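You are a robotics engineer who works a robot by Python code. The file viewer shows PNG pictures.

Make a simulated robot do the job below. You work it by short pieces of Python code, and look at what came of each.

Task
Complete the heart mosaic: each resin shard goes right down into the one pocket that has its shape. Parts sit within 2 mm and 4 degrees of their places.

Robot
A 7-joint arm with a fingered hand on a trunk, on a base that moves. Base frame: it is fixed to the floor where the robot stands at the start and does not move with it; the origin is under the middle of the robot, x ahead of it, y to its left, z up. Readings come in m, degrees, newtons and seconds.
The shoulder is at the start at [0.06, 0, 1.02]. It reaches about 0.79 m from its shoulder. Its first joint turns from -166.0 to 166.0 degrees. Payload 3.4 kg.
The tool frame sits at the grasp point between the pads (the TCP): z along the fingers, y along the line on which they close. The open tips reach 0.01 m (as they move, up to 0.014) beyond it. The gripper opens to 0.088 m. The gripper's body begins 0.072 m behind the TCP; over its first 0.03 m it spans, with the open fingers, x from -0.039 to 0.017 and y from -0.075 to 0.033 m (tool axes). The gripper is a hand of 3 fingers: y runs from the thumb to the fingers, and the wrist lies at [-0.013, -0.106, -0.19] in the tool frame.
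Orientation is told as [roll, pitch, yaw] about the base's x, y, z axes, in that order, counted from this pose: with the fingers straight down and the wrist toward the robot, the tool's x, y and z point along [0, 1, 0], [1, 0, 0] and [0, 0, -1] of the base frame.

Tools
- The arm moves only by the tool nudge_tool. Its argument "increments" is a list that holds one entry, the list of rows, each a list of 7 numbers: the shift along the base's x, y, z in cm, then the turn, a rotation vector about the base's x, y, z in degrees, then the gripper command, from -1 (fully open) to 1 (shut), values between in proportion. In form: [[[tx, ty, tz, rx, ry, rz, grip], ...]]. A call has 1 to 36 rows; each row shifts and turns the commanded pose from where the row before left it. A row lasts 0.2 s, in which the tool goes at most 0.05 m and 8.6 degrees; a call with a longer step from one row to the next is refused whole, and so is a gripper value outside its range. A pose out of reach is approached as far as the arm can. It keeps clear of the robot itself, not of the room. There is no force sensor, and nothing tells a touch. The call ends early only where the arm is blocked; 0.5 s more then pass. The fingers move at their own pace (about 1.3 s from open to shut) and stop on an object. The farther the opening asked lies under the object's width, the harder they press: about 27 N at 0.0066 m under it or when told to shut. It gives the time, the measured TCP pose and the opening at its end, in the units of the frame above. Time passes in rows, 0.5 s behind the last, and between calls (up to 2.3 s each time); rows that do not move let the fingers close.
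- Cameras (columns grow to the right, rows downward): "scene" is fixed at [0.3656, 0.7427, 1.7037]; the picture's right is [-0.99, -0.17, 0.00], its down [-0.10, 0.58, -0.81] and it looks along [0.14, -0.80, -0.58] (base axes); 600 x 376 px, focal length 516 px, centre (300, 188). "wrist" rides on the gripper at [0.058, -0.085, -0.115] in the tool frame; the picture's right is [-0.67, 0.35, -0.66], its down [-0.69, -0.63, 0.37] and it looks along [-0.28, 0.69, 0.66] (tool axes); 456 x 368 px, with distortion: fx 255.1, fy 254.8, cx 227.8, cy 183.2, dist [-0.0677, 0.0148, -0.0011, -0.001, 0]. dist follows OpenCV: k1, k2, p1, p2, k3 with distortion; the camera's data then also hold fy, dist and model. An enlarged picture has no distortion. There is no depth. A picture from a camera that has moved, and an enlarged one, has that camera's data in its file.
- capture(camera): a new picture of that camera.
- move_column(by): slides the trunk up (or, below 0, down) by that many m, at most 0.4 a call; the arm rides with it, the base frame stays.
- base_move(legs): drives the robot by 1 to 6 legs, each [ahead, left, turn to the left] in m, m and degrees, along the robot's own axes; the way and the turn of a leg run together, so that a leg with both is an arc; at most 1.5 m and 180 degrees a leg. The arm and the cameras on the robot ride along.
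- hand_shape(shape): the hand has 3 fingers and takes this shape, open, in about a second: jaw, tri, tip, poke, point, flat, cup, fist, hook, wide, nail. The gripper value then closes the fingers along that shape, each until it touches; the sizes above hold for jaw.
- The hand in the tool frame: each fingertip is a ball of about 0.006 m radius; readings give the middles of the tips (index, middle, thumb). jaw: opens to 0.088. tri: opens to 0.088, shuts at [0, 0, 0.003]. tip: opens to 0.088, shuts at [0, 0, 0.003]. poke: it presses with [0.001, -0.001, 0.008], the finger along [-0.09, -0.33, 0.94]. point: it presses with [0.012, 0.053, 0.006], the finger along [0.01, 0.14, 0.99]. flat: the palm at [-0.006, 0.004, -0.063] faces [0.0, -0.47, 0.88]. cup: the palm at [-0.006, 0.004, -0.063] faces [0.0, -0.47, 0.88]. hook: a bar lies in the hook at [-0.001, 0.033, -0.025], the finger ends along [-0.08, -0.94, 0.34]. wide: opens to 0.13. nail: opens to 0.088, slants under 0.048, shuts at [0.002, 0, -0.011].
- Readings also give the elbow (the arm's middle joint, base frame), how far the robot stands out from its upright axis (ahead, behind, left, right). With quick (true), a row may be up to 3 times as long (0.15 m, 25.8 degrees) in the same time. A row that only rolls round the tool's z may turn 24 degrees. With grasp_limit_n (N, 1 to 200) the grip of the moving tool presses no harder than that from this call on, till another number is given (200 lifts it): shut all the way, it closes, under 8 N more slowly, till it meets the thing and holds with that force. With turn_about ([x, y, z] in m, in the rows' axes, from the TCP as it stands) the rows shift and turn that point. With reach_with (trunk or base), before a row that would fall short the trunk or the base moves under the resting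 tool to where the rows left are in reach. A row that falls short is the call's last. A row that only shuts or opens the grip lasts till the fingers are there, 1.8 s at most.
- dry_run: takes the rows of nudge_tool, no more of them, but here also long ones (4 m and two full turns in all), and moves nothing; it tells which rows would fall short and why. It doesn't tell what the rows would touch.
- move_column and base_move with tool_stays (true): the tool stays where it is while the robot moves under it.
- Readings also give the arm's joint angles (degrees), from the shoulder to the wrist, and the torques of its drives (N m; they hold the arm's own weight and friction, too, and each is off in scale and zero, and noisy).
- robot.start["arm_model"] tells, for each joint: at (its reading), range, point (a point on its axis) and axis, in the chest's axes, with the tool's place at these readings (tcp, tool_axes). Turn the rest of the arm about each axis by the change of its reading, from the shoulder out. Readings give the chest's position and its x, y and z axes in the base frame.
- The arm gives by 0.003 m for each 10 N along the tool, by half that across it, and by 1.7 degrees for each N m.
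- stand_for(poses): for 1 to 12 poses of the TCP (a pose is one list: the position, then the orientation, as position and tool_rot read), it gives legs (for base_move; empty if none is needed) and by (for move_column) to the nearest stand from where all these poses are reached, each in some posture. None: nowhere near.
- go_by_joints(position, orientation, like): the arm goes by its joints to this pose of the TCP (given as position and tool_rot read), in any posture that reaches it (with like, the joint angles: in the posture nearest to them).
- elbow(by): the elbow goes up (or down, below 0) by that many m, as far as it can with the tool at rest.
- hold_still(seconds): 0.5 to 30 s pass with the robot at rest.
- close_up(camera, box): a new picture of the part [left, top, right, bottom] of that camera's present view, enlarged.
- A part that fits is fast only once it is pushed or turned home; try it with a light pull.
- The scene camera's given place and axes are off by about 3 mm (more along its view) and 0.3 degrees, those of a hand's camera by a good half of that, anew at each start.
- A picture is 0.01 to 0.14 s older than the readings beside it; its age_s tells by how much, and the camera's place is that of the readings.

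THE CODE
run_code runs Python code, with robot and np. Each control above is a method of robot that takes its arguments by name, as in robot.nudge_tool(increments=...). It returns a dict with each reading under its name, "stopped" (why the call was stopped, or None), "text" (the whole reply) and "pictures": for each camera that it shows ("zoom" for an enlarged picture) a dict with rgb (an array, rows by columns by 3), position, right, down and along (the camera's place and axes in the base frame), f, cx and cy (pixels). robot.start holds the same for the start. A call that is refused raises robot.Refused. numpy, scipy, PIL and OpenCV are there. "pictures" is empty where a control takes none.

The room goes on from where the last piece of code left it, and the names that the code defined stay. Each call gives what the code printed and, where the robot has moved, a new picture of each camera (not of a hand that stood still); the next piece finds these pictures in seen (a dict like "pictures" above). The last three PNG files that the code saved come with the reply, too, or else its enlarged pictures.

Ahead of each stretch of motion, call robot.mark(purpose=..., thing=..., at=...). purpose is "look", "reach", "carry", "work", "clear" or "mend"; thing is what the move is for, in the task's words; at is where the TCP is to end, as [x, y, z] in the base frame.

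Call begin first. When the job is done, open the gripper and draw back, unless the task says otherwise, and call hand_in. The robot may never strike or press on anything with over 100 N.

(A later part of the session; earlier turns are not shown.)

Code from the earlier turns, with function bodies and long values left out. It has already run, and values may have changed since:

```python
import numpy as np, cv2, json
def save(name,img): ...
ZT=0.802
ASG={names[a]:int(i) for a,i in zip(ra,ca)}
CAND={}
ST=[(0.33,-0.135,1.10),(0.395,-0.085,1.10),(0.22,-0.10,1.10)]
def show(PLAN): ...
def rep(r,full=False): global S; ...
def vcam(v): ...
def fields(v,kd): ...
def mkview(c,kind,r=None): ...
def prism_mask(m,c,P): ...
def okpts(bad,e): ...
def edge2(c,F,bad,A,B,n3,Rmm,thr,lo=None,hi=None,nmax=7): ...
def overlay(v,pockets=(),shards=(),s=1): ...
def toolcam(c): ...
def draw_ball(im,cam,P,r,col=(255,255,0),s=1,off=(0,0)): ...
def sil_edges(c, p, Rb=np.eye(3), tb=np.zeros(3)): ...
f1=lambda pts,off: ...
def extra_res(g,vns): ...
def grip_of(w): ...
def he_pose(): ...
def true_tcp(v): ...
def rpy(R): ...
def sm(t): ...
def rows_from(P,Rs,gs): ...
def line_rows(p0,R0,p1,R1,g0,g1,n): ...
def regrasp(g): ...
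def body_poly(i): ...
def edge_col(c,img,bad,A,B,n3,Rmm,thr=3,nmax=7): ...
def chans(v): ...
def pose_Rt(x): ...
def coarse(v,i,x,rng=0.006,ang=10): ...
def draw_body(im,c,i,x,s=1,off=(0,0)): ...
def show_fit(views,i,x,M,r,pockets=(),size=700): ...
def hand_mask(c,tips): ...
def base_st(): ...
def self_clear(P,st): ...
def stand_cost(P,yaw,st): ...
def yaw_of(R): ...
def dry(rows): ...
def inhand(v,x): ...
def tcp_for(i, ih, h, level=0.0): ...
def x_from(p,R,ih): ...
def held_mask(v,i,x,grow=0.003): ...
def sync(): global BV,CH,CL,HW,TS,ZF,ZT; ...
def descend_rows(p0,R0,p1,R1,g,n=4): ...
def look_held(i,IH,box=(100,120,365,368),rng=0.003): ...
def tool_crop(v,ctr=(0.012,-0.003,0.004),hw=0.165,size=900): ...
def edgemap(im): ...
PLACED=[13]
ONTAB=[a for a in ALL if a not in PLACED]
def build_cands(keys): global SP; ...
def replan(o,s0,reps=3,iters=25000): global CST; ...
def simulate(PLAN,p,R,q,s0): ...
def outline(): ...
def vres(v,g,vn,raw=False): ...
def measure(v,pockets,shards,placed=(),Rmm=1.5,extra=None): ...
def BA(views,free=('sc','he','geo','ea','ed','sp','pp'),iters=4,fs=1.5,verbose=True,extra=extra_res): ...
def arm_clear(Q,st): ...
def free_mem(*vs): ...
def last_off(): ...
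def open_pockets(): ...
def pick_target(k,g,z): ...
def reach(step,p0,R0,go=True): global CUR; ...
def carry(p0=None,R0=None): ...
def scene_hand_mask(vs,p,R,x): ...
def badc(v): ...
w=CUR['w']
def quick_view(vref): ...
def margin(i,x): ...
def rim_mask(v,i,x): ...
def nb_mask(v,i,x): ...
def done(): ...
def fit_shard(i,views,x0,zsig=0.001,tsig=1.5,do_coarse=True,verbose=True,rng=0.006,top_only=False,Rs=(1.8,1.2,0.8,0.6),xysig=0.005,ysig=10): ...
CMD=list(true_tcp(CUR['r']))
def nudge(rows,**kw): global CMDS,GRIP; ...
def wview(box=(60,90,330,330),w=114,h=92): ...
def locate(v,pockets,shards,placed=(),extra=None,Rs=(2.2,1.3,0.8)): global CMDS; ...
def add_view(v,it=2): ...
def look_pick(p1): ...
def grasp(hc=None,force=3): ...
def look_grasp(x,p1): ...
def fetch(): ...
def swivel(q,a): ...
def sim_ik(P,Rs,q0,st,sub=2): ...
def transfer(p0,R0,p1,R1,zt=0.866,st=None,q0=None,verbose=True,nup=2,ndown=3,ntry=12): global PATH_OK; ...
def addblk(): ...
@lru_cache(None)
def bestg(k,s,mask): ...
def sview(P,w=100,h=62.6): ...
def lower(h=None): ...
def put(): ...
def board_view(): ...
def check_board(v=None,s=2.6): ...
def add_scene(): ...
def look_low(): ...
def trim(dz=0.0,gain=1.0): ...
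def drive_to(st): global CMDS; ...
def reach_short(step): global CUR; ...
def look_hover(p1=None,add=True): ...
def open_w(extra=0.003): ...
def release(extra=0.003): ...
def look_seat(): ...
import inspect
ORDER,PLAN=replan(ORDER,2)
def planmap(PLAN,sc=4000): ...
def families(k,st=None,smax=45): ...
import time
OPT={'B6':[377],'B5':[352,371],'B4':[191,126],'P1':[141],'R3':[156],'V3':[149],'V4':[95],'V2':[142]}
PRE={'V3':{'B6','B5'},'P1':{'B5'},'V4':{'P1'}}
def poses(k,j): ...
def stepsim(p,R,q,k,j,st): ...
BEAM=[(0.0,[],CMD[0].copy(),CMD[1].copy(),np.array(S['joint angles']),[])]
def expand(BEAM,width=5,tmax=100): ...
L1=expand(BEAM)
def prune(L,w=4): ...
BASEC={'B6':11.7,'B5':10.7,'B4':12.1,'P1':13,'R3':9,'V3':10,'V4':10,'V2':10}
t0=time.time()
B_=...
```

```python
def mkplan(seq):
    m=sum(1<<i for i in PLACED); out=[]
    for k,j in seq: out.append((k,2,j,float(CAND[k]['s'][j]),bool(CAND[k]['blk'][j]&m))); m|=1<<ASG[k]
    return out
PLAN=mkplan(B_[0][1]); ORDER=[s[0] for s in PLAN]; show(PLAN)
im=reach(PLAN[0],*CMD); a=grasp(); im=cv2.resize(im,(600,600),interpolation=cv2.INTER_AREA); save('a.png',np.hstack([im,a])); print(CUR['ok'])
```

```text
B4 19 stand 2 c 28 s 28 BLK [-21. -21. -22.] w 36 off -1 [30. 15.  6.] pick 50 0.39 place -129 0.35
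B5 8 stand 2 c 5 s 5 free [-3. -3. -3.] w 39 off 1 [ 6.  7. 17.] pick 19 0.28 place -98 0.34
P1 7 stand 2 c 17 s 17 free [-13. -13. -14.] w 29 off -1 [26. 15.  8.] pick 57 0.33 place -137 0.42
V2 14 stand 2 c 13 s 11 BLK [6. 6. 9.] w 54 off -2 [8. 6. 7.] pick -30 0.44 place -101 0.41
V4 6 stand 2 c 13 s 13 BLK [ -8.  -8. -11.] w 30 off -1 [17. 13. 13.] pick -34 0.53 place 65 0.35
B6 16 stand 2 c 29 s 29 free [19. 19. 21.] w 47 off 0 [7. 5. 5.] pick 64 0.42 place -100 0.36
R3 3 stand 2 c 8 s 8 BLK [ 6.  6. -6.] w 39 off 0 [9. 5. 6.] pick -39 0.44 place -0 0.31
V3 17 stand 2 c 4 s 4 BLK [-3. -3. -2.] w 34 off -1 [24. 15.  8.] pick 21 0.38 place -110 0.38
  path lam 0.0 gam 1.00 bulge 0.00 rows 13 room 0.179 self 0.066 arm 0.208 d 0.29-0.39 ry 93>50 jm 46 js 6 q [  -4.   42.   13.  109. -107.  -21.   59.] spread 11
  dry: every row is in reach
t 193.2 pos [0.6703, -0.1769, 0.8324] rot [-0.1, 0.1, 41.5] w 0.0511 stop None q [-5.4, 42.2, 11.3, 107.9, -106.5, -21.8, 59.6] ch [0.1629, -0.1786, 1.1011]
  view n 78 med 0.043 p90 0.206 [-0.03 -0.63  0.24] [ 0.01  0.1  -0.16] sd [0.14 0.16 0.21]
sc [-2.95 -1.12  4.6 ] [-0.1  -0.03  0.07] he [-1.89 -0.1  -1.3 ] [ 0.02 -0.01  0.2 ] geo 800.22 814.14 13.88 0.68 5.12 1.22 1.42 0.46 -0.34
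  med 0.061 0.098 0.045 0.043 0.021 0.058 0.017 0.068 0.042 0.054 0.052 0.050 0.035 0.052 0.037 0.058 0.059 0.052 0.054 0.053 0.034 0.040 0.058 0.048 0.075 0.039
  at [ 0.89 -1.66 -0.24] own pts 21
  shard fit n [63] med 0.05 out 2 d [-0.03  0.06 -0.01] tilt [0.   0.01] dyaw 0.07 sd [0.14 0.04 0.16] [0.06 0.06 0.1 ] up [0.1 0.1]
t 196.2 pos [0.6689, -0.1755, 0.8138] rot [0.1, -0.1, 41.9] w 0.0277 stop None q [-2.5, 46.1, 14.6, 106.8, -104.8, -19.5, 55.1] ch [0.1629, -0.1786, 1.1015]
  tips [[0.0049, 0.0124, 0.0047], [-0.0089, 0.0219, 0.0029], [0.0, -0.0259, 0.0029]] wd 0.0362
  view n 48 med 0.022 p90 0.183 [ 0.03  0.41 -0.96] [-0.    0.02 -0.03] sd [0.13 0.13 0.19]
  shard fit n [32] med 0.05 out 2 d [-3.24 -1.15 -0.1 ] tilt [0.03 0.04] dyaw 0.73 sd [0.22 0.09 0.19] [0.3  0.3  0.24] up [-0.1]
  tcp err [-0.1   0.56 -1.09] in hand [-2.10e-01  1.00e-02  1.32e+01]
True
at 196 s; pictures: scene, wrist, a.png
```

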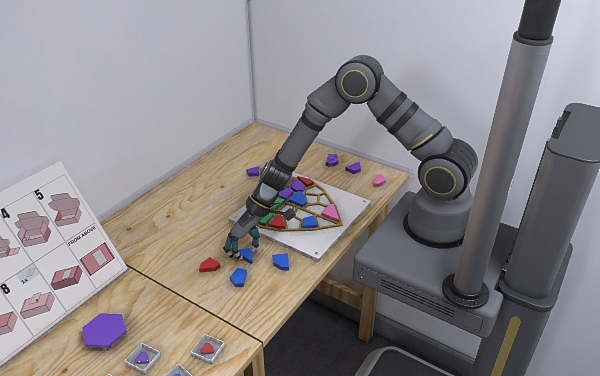

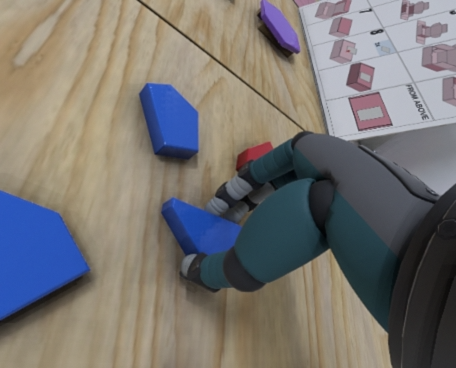

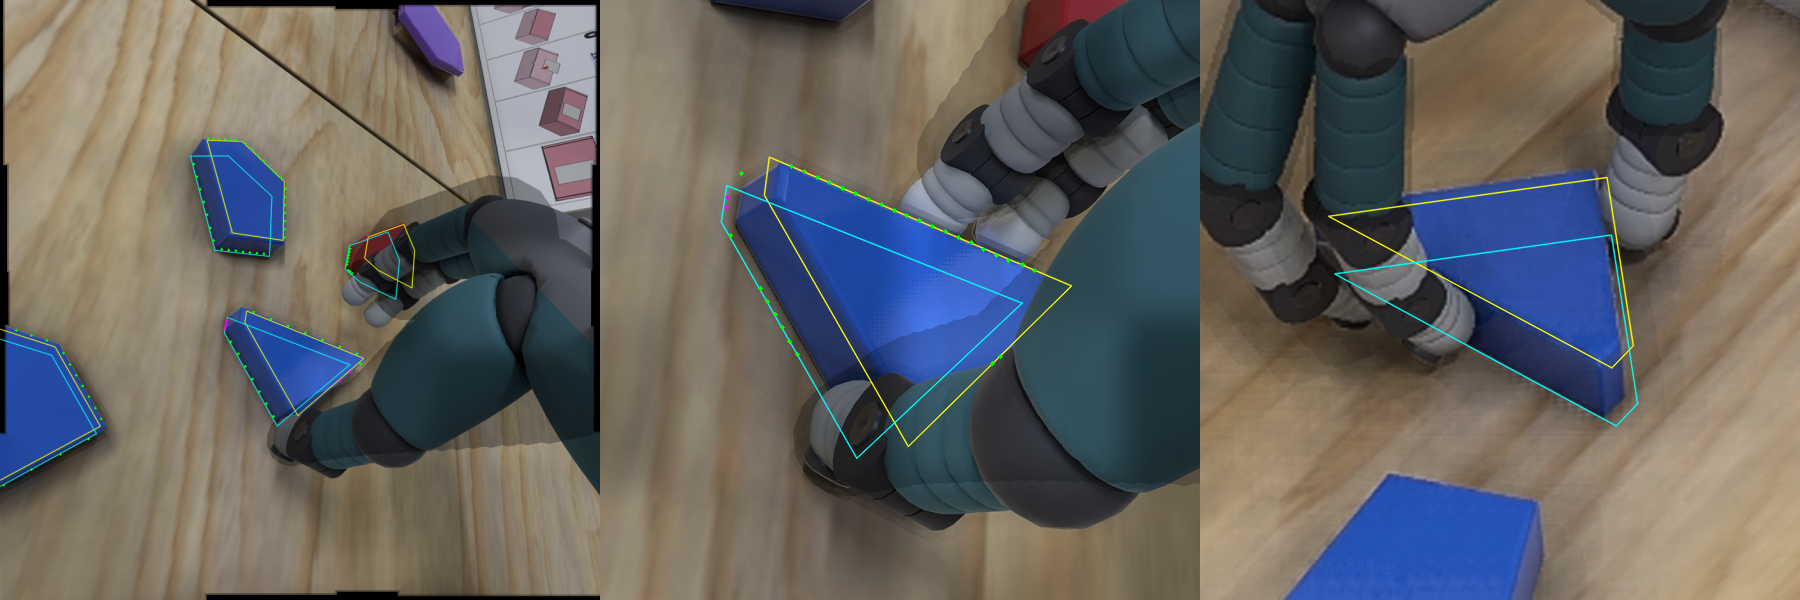

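```python
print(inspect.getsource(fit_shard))
i=CUR['i']; w=wview(box=(20,60,330,330),w=76,h=61.3); w['d']=CUR['w'].get('d',None) if False else w.get('d')
print(CUR['w'].keys())
```

```text
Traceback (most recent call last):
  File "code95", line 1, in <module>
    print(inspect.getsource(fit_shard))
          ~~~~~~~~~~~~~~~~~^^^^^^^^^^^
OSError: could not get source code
at 196 s; pictures: none, as the robot has not moved
```

```python
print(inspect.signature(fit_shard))
i=CUR['i']; w=wview(box=(20,60,330,330),w=76,h=61.3); x0=x_from(*true_tcp(w),CUR['ih'])
locate(w,open_pockets(),ONTAB,PLACED,held_mask(w,i,x0,0.006),Rs=(1.5,0.8))
x0=x_from(*true_tcp(w),CUR['ih']); ws=sview(x0[:3]); ws['bad']|=scene_hand_mask(ws,*true_tcp(w),x0)
ims=[]
for d in ([0,0],[0.001,-0.002]):
    x1=x0.copy(); x1[:2]+=d; x1[2]=ZT
    x,sd,M,r=fit_shard(i,[w,ws],x1,zsig=0.0004,tsig=1.0,rng=0.003,xysig=0.002,ysig=3); print(inhand(w,x)[0]*1e3,(x[2]-ZT)*1e3)
    ims.append(show_fit([w,ws],i,x,M,r,size=700))
save('a.png',np.vstack(ims))
```

```text
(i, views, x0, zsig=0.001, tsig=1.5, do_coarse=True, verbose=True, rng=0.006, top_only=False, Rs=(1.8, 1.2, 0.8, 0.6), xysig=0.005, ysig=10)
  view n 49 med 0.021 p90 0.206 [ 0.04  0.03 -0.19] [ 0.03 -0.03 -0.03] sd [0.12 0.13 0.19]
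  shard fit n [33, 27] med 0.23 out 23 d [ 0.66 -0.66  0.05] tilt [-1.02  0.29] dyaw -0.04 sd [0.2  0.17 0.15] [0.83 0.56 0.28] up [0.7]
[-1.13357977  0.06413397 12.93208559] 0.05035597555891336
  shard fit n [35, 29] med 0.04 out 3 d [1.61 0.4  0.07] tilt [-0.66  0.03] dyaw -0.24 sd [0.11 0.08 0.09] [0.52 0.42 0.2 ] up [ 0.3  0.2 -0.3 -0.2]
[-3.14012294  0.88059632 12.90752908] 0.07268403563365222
at 196 s; pictures: a.png
```

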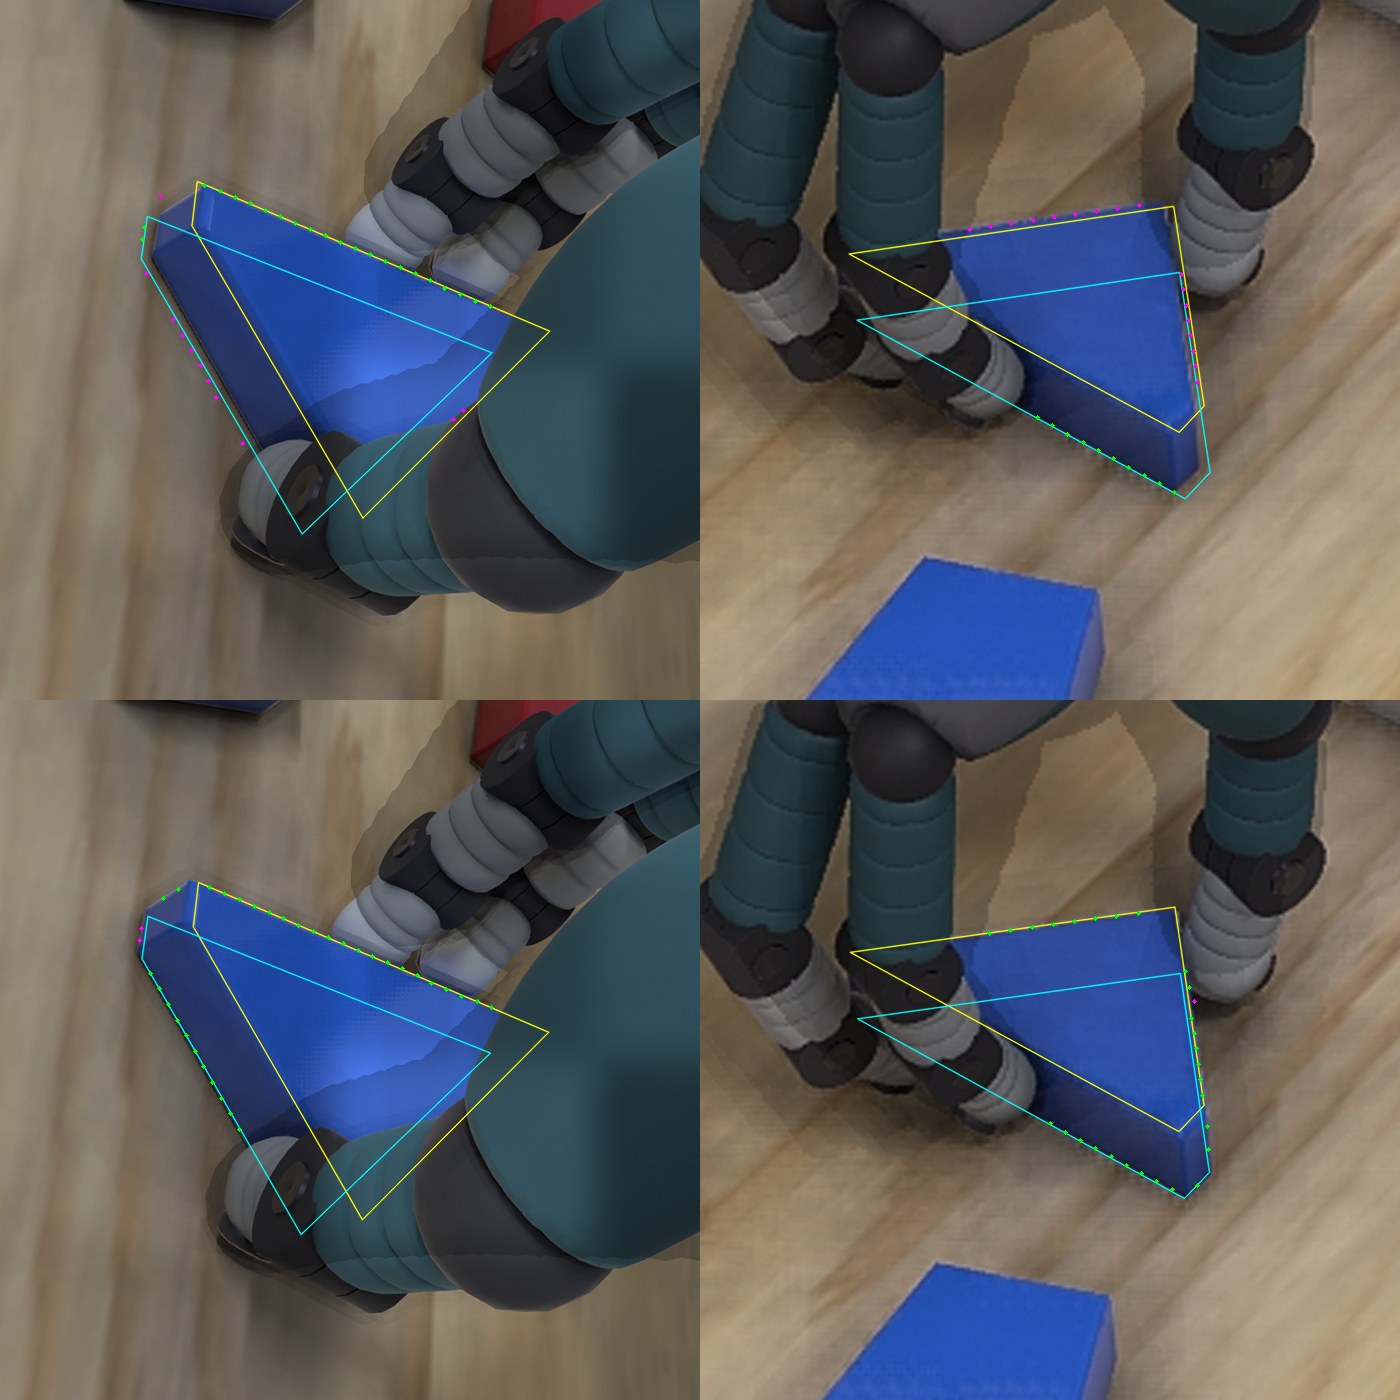

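```python
CUR['ih']=inhand(w,x); CUR['w']=w
def refit(views,xh,i,steps=(-0.002,0,0.002),**kw):
    best=None
    for dx in steps:
        for dy in steps:
            x1=xh.copy(); x1[:2]+=[dx,dy]
            x,sd,M,r=fit_shard(i,views,x1,verbose=False,**kw); sc=np.sum(np.exp(-(np.array(r)/0.2)**2))
            if best is None or sc>best[0]: best=(sc,x,sd,M,r)
    return best[1:]
save('b.png',carry())
```

```text
path lam 0.5 gam 1.00 bulge 0.00 rows 28 room 0.240 self 0.147 arm 0.100 d 0.32-0.39 ry 50>-128 jm 49 js 29 q [-75.  65. -64. 121.  34.  55. 101.] spread 3
  dry: every row is in reach
t 202.2 pos [0.4859, -0.3288, 0.8425] rot [0.0, 0.2, -135.3] w 0.0262 stop None q [-73.0, 62.2, -62.8, 120.7, 30.3, 54.0, 103.5] ch [0.1612, -0.1788, 1.1001]
  view n 198 med 0.075 p90 0.450 [ 0.69 -0.81  1.23] [0.13 0.03 0.  ] sd [0.09 0.1  0.08]
sc [-2.9  -1.07  4.35] [-0.1  -0.03  0.08] he [-1.81 -0.06 -1.32] [ 0.01 -0.    0.2 ] geo 800.14 814.08 13.89 0.69 5.12 1.20 1.41 0.46 -0.35
  med 0.064 0.100 0.043 0.050 0.020 0.056 0.018 0.067 0.045 0.051 0.056 0.050 0.036 0.052 0.035 0.059 0.059 0.051 0.058 0.053 0.035 0.041 0.055 0.049 0.076 0.043 0.045
  shard fit n [35, 37] med 0.05 out 4 d [-1.8  -0.72 -1.63] tilt [-0.96 -0.23] dyaw 1.05 sd [0.18 0.15 0.13] [0.57 0.64 0.45] up [ 0.2  0.1 -0.3  0. ]
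  shard rel pocket [-1.31 -0.52 15.43] [-0.96 -0.23  1.1 ] in hand [-3.89  2.67 14.53] tips [[0.0051, 0.013, 0.0034], [-0.0091, 0.0201, 0.0031], [0.0006, -0.0235, 0.0027]]
at 202 s; pictures: scene, wrist, b.png
```

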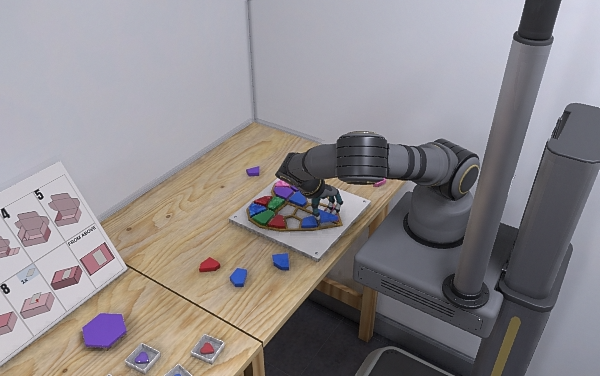

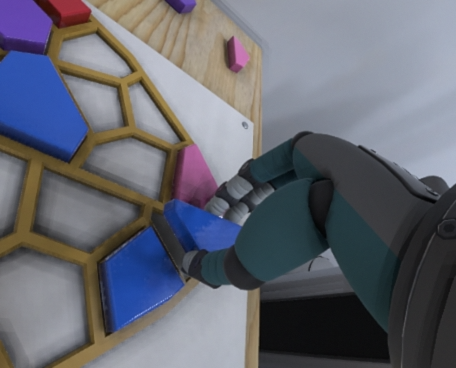

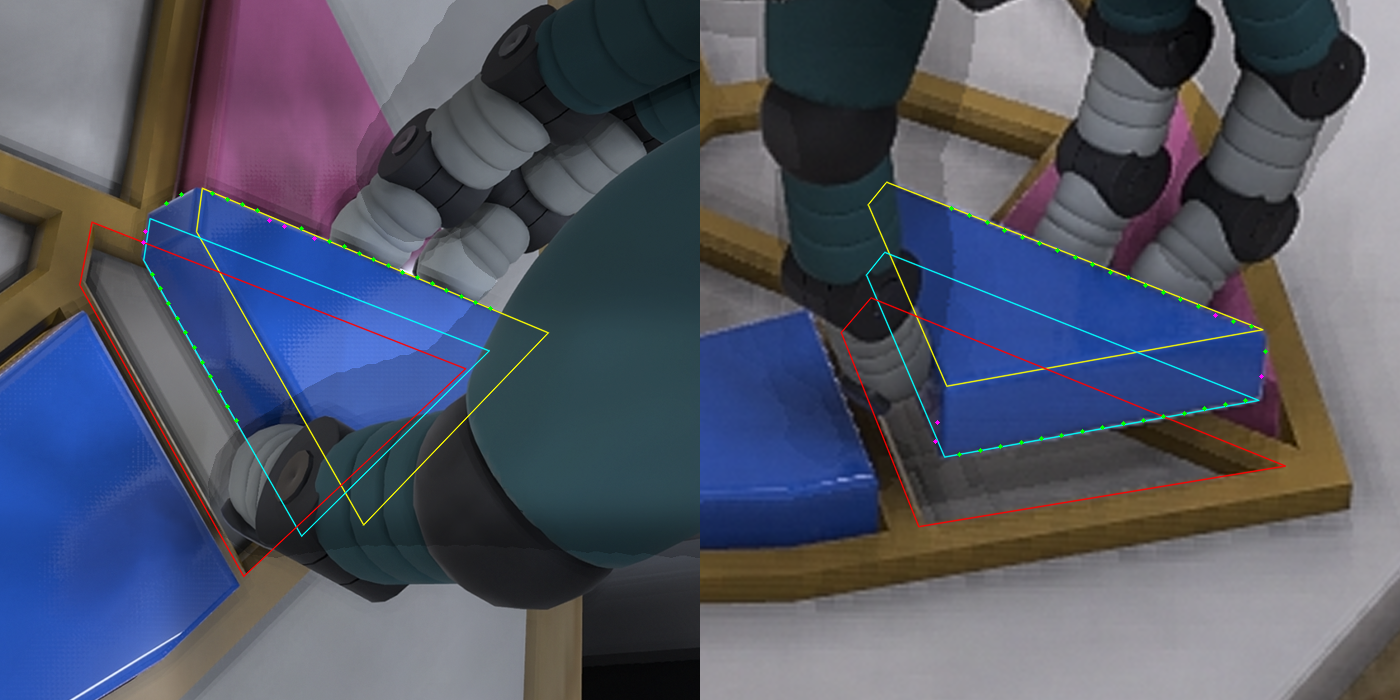

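```python
a=lower(0.0097); save('c.png',a); print(CUR['ok'],CUR['mg'],CUR['ih'][0])
```

```text
lower to 9.7
t 203.2 pos [0.487, -0.3279, 0.8364] rot [0.1, 0.4, -136.3] w 0.0262 stop None q [-72.2, 63.0, -62.0, 119.9, 31.1, 54.3, 104.4] ch [0.1608, -0.1787, 1.1002]
  view n 141 med 0.046 p90 0.356 [ 0.    0.03 -0.13] [0.02 0.05 0.01] sd [0.12 0.11 0.09]
  shard fit n [35, 35] med 0.06 out 1 d [0.01 0.03 0.1 ] tilt [-1.44 -0.47] dyaw 0.52 sd [0.17 0.15 0.13] [0.56 0.62 0.42] up [ 0.2  0.2 -0.3 -0.1]
  shard rel pocket [-0.38  0.21  9.75] [-1.44 -0.47  0.54] margin 0.16 tips [[0.0051, 0.013, 0.0034], [-0.0091, 0.0201, 0.0031], [0.0006, -0.0235, 0.0027]]
True 0.00016176870739509353 [-0.00390178  0.00263708  0.01443061]
at 203 s; pictures: scene, wrist, c.png
```

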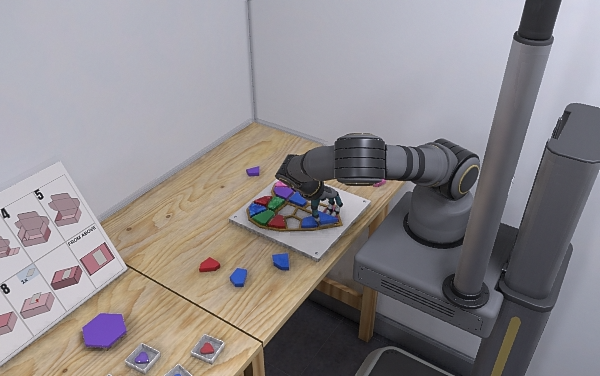

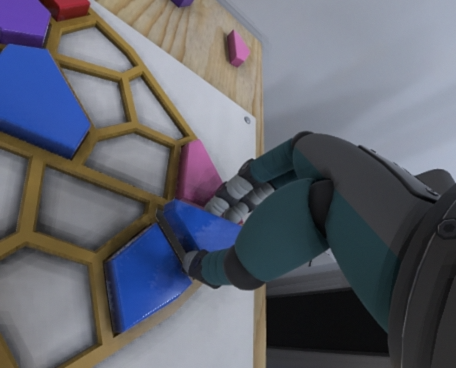

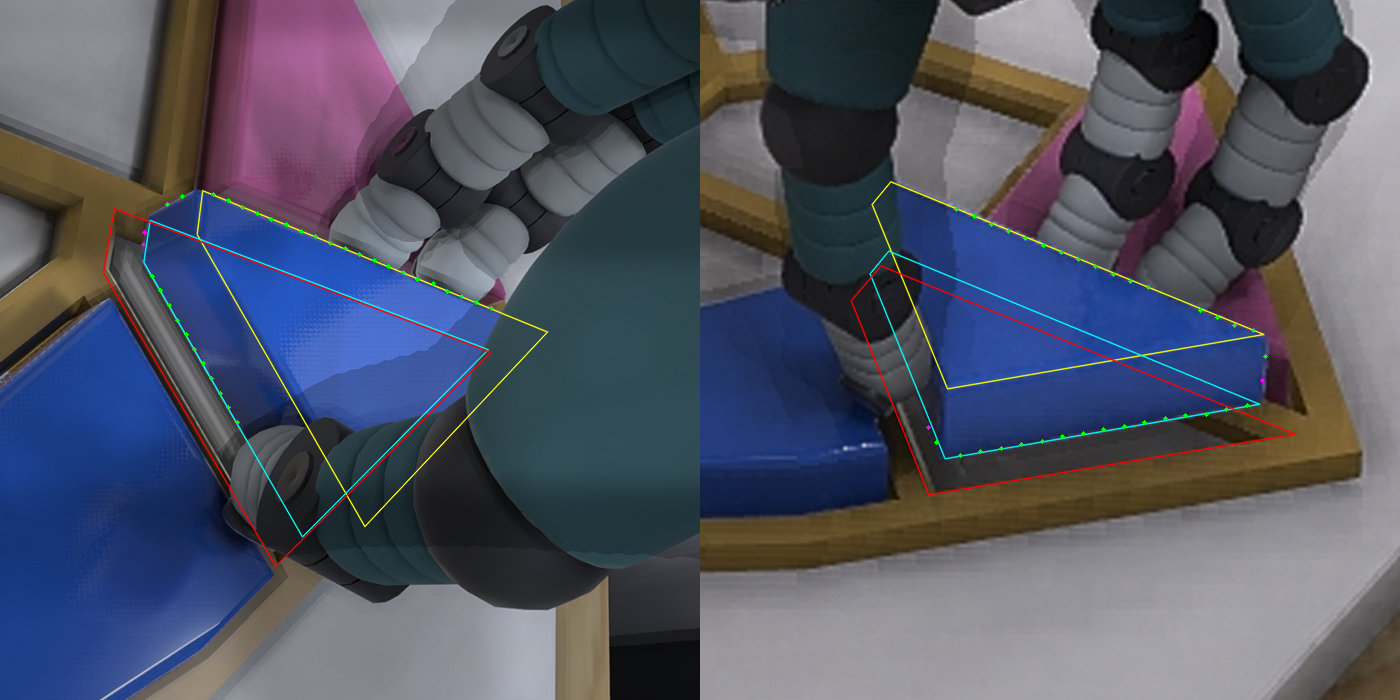

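```python
b=release(0.0025); save('c.png',b)
```

```text
open to 0.0396 (width 0.0362)
t 204.9 pos [0.4873, -0.3281, 0.8381] rot [0.1, 0.1, -136.5] w 0.0446 stop None q [-72.3, 63.2, -62.0, 119.7, 31.0, 54.5, 104.7] ch [0.1611, -0.1785, 1.1001]
  tips [[0.0048, 0.0283, 0.0029], [-0.0089, 0.0255, 0.0031], [0.0005, -0.0314, 0.0015]]
  view n 135 med 0.085 p90 0.511 [ 0.46  0.03 -0.85] [ 0.12  0.03 -0.07] sd [0.13 0.11 0.1 ]
  shard fit n [28, 21] med 0.04 out 7 d [-0.92 -0.02 -0.4 ] tilt [0.24 0.01] dyaw 0.41 sd [0.22 0.08 0.18] [0.48 0.41 0.25] up [0.7]
  seat [-0.92 -0.02 -0.1 ] [0.24 0.01 0.41] margin 0.09 True
at 205 s; pictures: scene, wrist, c.png
```

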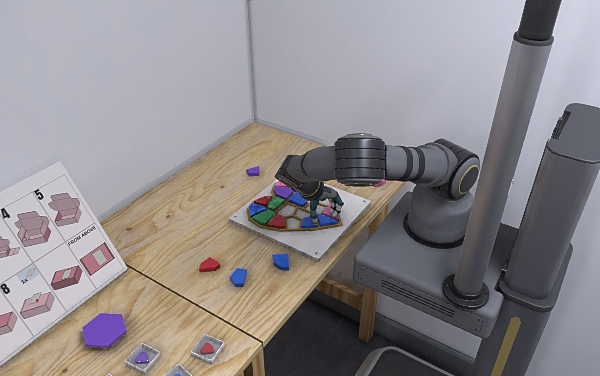

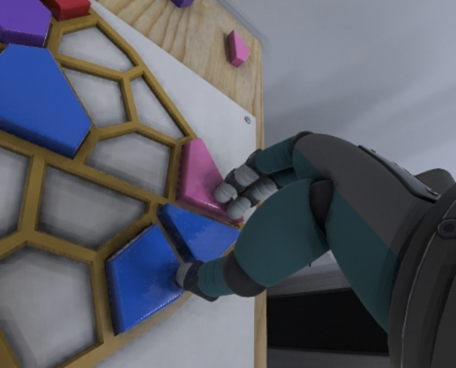

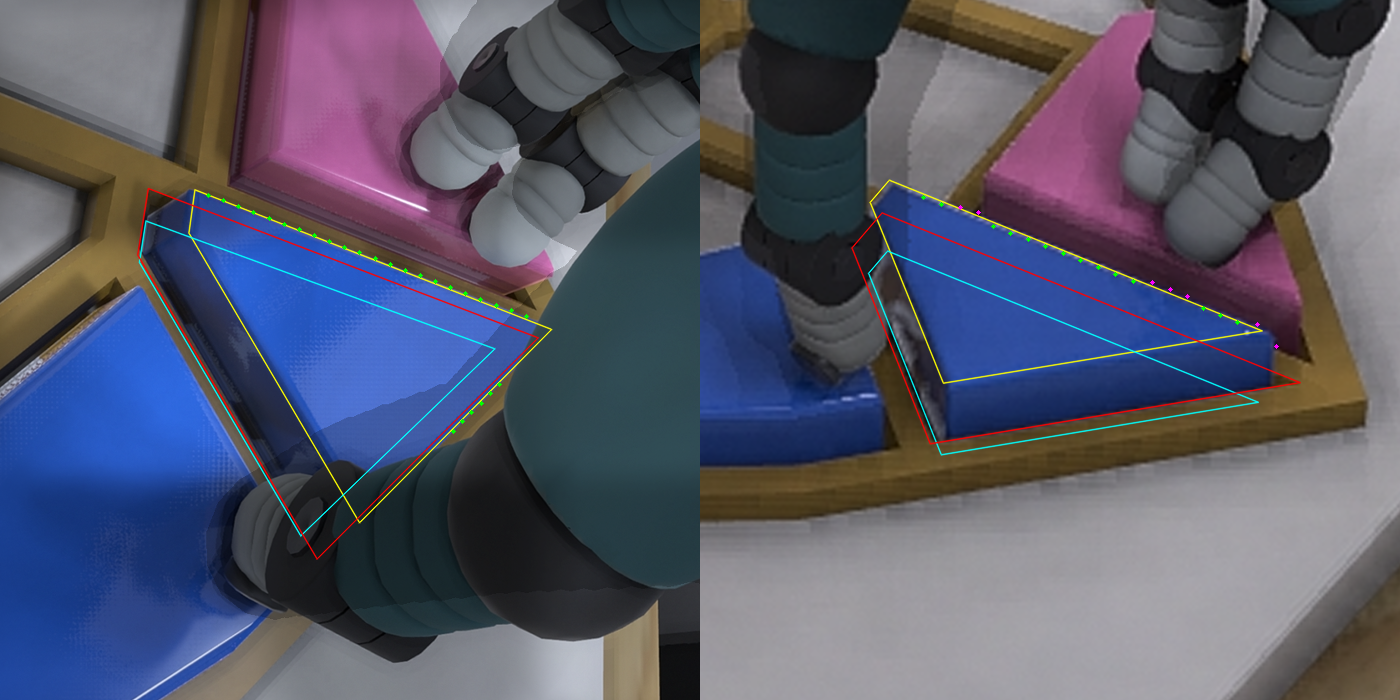

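```python
done(); fetch()
```

```text
path lam 1.0 gam 1.00 bulge 0.00 rows 25 room 0.303 self 0.077 arm 0.103 d 0.26-0.34 ry -129>19 jm 44 js 10 q [-48.  31. -26. 138. -41. -31.  33.] spread 34
  dry: every row is in reach
t 210.4 pos [0.5761, -0.1725, 0.831] rot [-0.3, 0.2, 16.2] w 0.0549 stop None q [-47.8, 31.1, -26.0, 137.7, -39.9, -30.1, 32.1] ch [0.1611, -0.1789, 1.1]
  view n 118 med 0.043 p90 0.276 [-0.67 -0.1   0.39] [0.06 0.05 0.02] sd [0.09 0.14 0.15]
sc [-3.05 -1.06  4.34] [-0.1  -0.02  0.08] he [-1.8  -0.06 -1.34] [ 0.  -0.   0.2] geo 800.11 814.05 13.89 0.70 5.12 1.19 1.41 0.46 -0.35
  med 0.063 0.100 0.044 0.050 0.020 0.056 0.018 0.067 0.046 0.051 0.057 0.050 0.036 0.050 0.035 0.058 0.058 0.049 0.058 0.052 0.034 0.042 0.055 0.050 0.070 0.040 0.037 0.037
  at [-0.84 -0.6  -0.76] own pts 22
  shard fit n [50] med 0.04 out 0 d [-0.02  0.1  -0.09] tilt [ 0.01 -0.  ] dyaw 0.06 sd [0.11 0.05 0.12] [0.06 0.06 0.17] up [ 0.3 -0.1]
t 213.2 pos [0.5772, -0.1727, 0.8131] rot [0.1, 0.3, 16.8] w 0.0362 stop None q [-47.0, 36.3, -25.1, 136.0, -37.7, -33.7, 30.8] ch [0.1611, -0.1789, 1.1]
  tips [[0.0053, 0.0227, 0.0033], [-0.0087, 0.0234, 0.0025], [-0.0003, -0.0247, 0.0017]] wd 0.0389
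  view n 64 med 0.036 p90 0.059 [-0.36 -0.07 -0.8 ] [ 0.02  0.08 -0.01] sd [0.16 0.24 0.14]
  shard fit n [36] med 0.02 out 0 d [ 1.04 -0.16 -0.03] tilt [-0.04  0.02] dyaw -0.46 sd [0.16 0.09 0.18] [0.29 0.28 0.3 ] up [0.3 0.3 0.3]
  tcp err [-0.26 -0.23 -0.91] in hand [ 0.69  0.03 12.24]
  path lam 1.0 gam 1.00 bulge 0.00 rows 22 room 0.269 self 0.076 arm 0.123 d 0.26-0.33 ry 19>-97 jm 54 js 8 q [-67.  60. -61. 123.  25.  33.  83.] spread 17
  dry: every row is in reach
t 218.0 pos [0.5128, -0.3813, 0.8385] rot [0.3, -0.1, -110.4] w 0.0343 stop None q [-66.9, 60.0, -60.9, 122.7, 25.6, 33.1, 83.1] ch [0.1612, -0.1789, 1.0999]
  view n 249 med 0.112 p90 0.444 [0.36 0.04 0.67] [ 0.02  0.06 -0.1 ] sd [0.09 0.06 0.09]
sc [-3.05 -0.96  4.46] [-0.1  -0.02  0.09] he [-1.8  -0.03 -1.32] [-0.   -0.    0.21] geo 800.05 814.01 13.93 0.68 5.12 1.18 1.46 0.46 -0.38
  med 0.063 0.099 0.047 0.052 0.019 0.058 0.021 0.067 0.044 0.051 0.059 0.049 0.037 0.049 0.043 0.060 0.056 0.051 0.058 0.054 0.035 0.044 0.059 0.055 0.073 0.045 0.034 0.037 0.070
  shard fit n [36, 40] med 0.07 out 0 d [-0.39  1.03 -0.85] tilt [1.29 1.86] dyaw -1.10 sd [0.09 0.1  0.12] [0.33 0.4  0.35] up [ 0.3  0.3  0.2 -0.3 -0.3 -0.2 -0.2 -0.2 -0.3]
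  shard rel pocket [-0.15  0.99 12.48] [ 1.29  1.86 -1.15] in hand [-0.04 -0.8  13.08] tips [[0.0053, 0.0223, 0.0045], [-0.0087, 0.0234, 0.0025], [0.0011, -0.0265, 0.0027]]
at 218 s; pictures: scene, wrist, a.png, b.png
```

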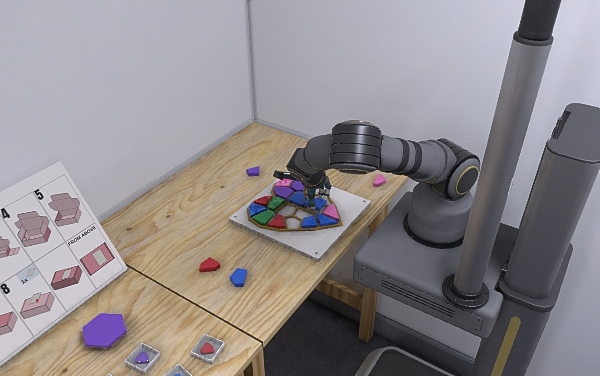

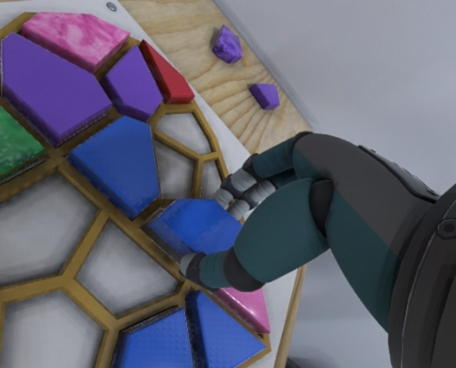

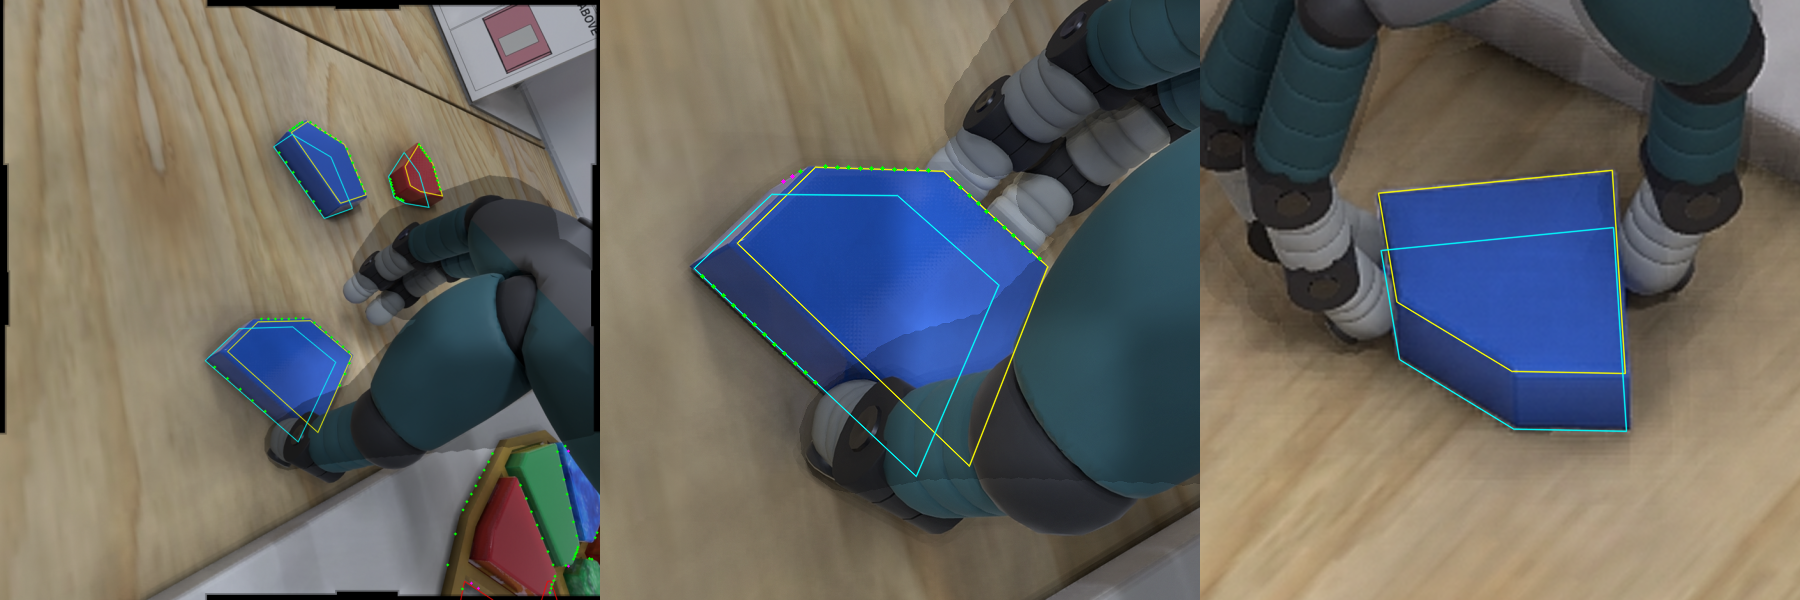

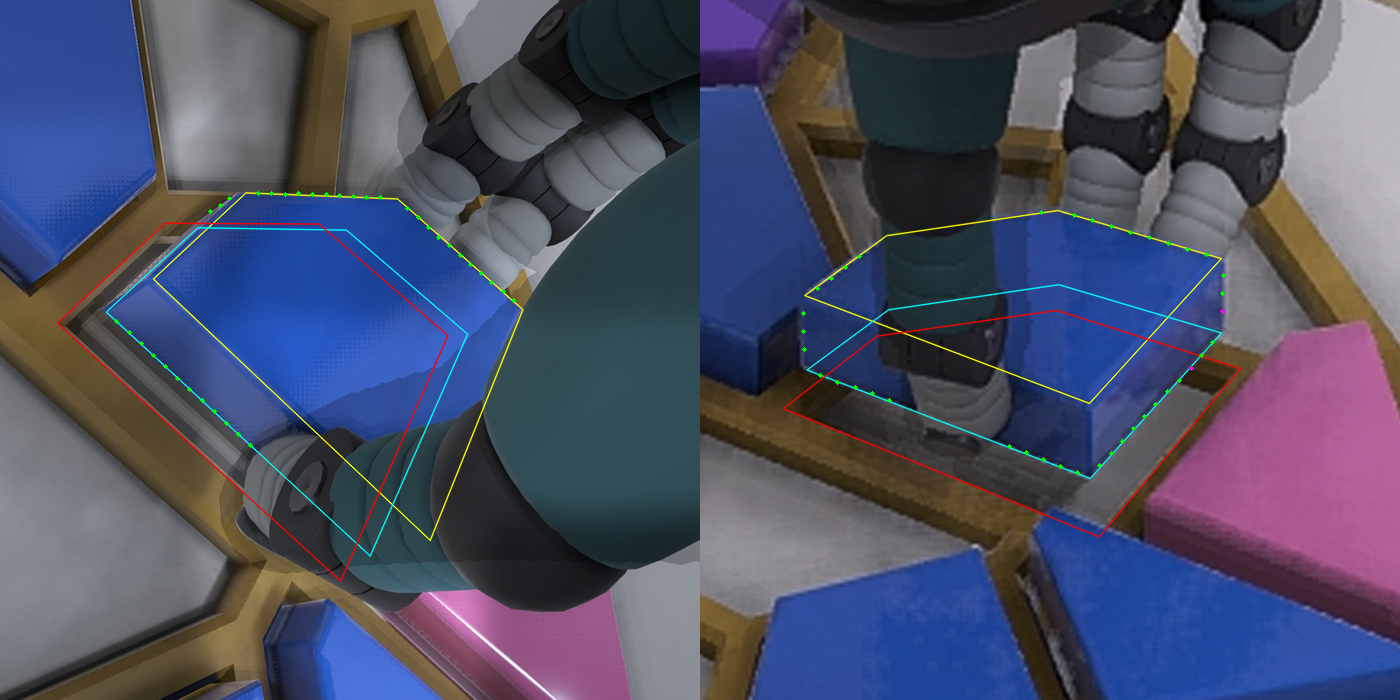

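```python
put()
```

```text
lower to 3.5
t 219.2 pos [0.5127, -0.3815, 0.8291] rot [1.0, -0.5, -109.4] w 0.0343 stop None q [-66.5, 61.0, -59.3, 123.2, 26.4, 30.5, 83.2] ch [0.1612, -0.1789, 1.0999]
  view n 210 med 0.078 p90 0.275 [-0.1   0.46 -0.12] [ 0.05 -0.04 -0.07] sd [0.08 0.06 0.08]
  shard fit n [23, 16] med 0.08 out 1 d [ 0.18 -0.02 -0.1 ] tilt [0.63 1.63] dyaw -0.02 sd [0.15 0.15 0.18] [0.52 0.49 0.44] up [ 0.   0.   0.1 -0.3]
  shard rel pocket [-0.26  0.46  3.12] [ 0.63  1.63 -0.12] margin 0.26 tips [[0.0053, 0.0223, 0.0045], [-0.0087, 0.0234, 0.0025], [0.0011, -0.0265, 0.0027]]
  open to 0.0466 (width 0.0389)
t 220.4 pos [0.5128, -0.3817, 0.8287] rot [1.0, -0.5, -109.4] w 0.0456 stop None q [-66.4, 61.0, -59.3, 123.1, 26.5, 30.4, 83.1] ch [0.1611, -0.1789, 1.0999]
  tips [[0.0047, 0.0285, 0.0038], [-0.0096, 0.0292, 0.0047], [-0.0002, -0.0301, 0.003]]
  view n 205 med 0.074 p90 0.272 [ 0.21 -0.03 -0.6 ] [ 0.05 -0.06 -0.07] sd [0.08 0.06 0.08]
  shard fit n [24, 15] med 0.07 out 8 d [ 0.02  0.68 -0.18] tilt [-0.07  0.22] dyaw -0.00 sd [0.15 0.14 0.18] [0.43 0.45 0.38] up [0.  0.1]
  seat [0.02 0.68 0.12] [-0.07  0.22 -0.  ] margin 0.06 True
at 220 s; pictures: scene, wrist, c.png
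```

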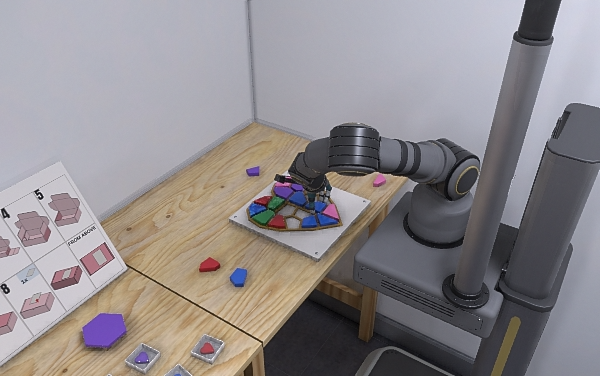

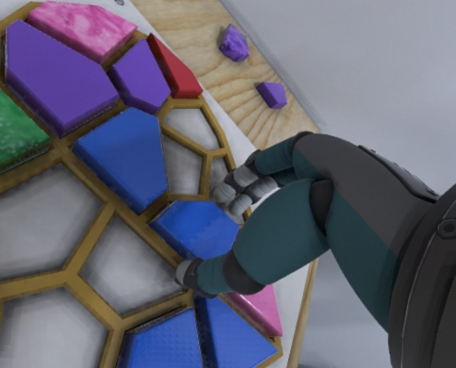

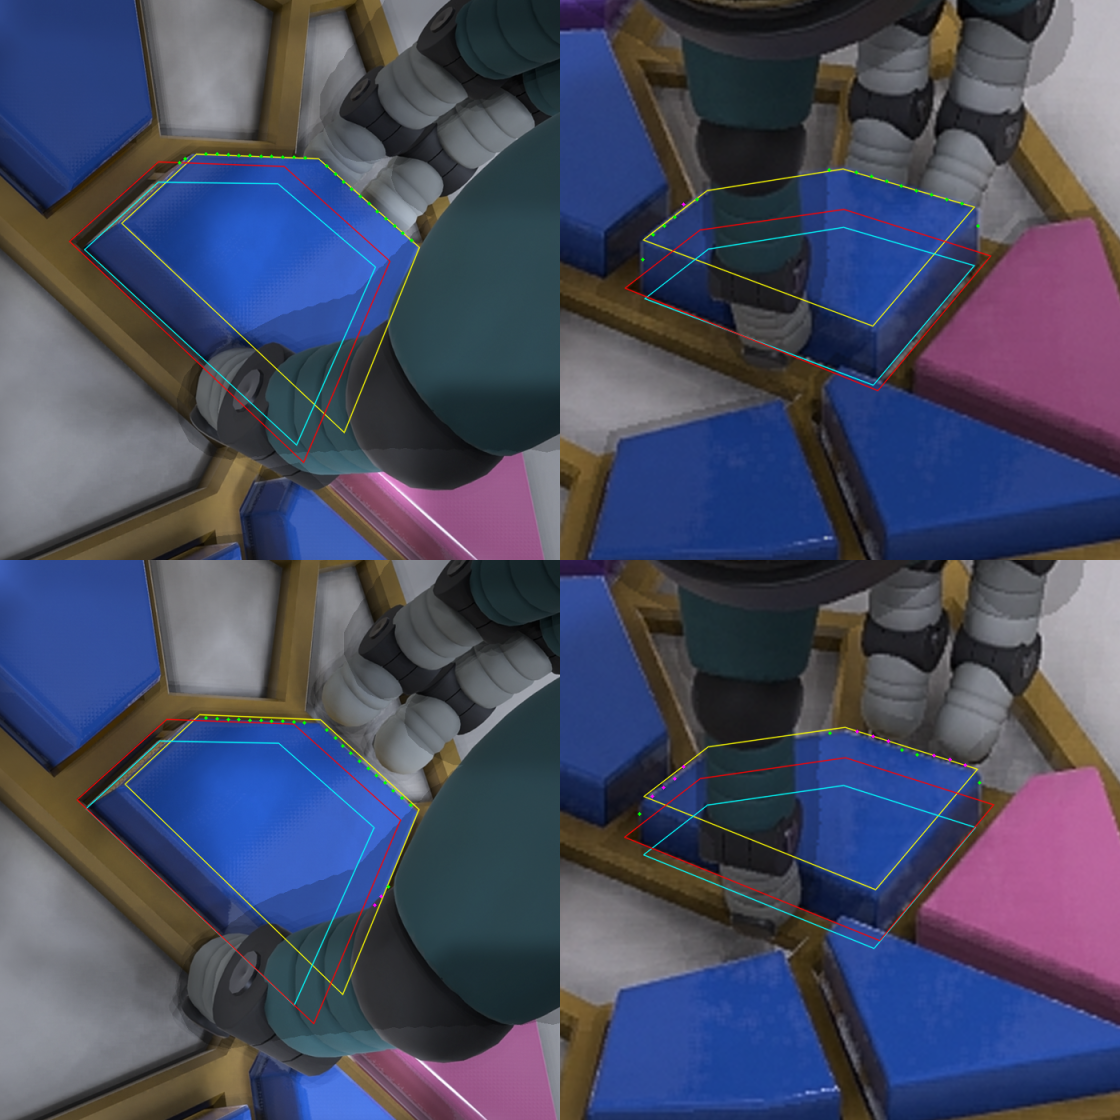

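```python
done(); reach(PLAN[0],*CMD,go=False); simulate(PLAN[:3],*CMD,S['joint angles'],2)
```

```text
path lam 0.5 gam 2.20 bulge 0.04 rows 17 room 0.035 self 0.106 arm 0.094 d 0.29-0.33 ry -96>57 jm 46 js 24 q [ 44.  35. -17. 124. -84. -38.  39.] spread 58
  dry: every row is in reach
P1  path lam 0.5 gam 1.50 bulge 0.04 rows 16 room 0.035 self 0.104 arm 0.091 d 0.29-0.33 ry -96>57 jm 46 js 25 q [ 42.  40. -19. 124. -79. -41.  35.] spread 53
    path lam 1.0 gam 1.00 bulge 0.00 rows 23 room 0.035 self 0.105 arm 0.107 d 0.31-0.42 ry 57>-137 jm 45 js 16 q [-44.  69. -58.  99.  30.  67. 115.] spread 9
V2  path lam 0.0 gam 1.00 bulge 0.00 rows 16 room 0.023 self 0.187 arm 0.172 d 0.41-0.43 ry -137>-30 jm 42 js 11 q [  6.  56. -30.  94.   9.   5.  34.] spread 31
    path lam 1.0 gam 1.00 bulge 0.00 rows 14 room 0.023 self 0.230 arm 0.152 d 0.38-0.43 ry -30>-101 jm 37 js 11 q [-62.  65. -57. 104.  22.  43.  90.] spread 72
V4  path lam 0.0 gam 1.00 bulge 0.00 rows 12 room 0.152 self 0.235 arm 0.156 d 0.40-0.52 ry -101>-34 jm 41 js 10 q [-13.  73. -34.  59.  15.  24.  37.] spread 31
    path lam 1.0 gam 1.00 bulge 0.00 rows 16 room 0.152 self 0.132 arm 0.084 d 0.34-0.52 ry -34>65 jm 42 js 13 q [ 76.  55.  53. 120. -23.  13. -58.] spread 29
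at 220 s; pictures: scene, wrist
```

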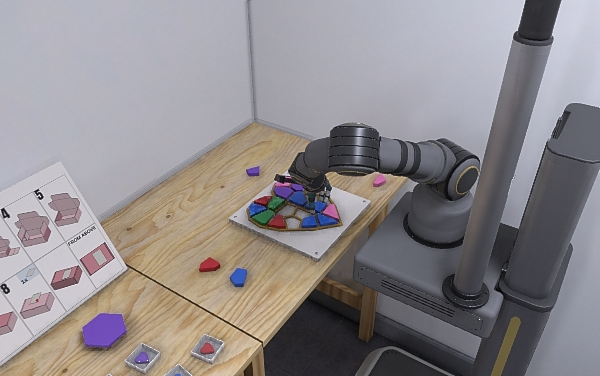

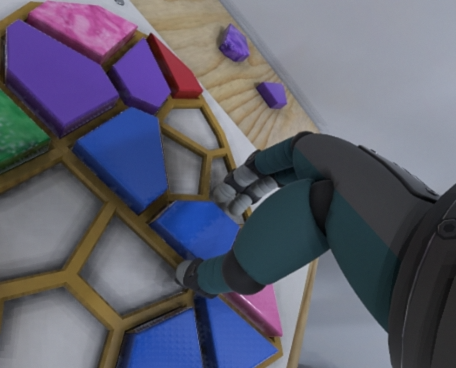

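```python
im=reach(PLAN[0],*CMD); a=grasp(); im=cv2.resize(im,(600,600),interpolation=cv2.INTER_AREA); save('a.png',np.hstack([im,a])); print(CUR['ok'])
```

```text
path lam 0.5 gam 2.20 bulge 0.04 rows 17 room 0.035 self 0.106 arm 0.094 d 0.29-0.33 ry -96>57 jm 46 js 24 q [ 44.  35. -17. 124. -84. -38.  39.] spread 58
  dry: every row is in reach
t 224.3 pos [0.3507, -0.5599, 0.8346] rot [0.1, 0.1, -27.0] w 0.0453 stop None q [44.9, 34.9, -16.4, 124.4, -84.7, -38.2, 39.5] ch [0.1605, -0.1813, 1.1003]
  view n 48 med 0.050 p90 0.173 [-0.22  0.56  0.08] [0.   0.11 0.07] sd [0.14 0.18 0.29]
  at [-1.24 -0.29  1.13] own pts 19
  shard fit n [45] med 0.02 out 0 d [-0.24 -0.09  0.32] tilt [-0.01  0.  ] dyaw 0.03 sd [0.11 0.16 0.22] [0.06 0.06 0.14] up [0.3 0.3]
t 227.3 pos [0.3518, -0.5589, 0.8127] rot [-0.1, 0.2, -27.5] w 0.0183 stop None q [45.1, 38.8, -15.4, 123.5, -79.4, -37.8, 34.8] ch [0.1606, -0.1813, 1.1003]
  tips [[0.0046, 0.013, 0.004], [-0.0087, 0.0155, 0.0037], [-0.0007, -0.0207, 0.0032]] wd 0.0284
  view n 28 med 0.080 p90 0.237 [-0.22  0.57 -0.37] [0.04 0.01 0.  ] sd [0.32 0.3  0.31]
  shard fit n [35] med 0.02 out 0 d [-1.46  0.2   0.06] tilt [ 0.01 -0.  ] dyaw -2.19 sd [0.18 0.18 0.29] [0.3  0.3  0.28] up [-0.  0. -0.]
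  tcp err [ 0.25  0.67 -0.69] in hand [-2.17  2.4  12.76]
True
at 227 s; pictures: scene, wrist, a.png
```

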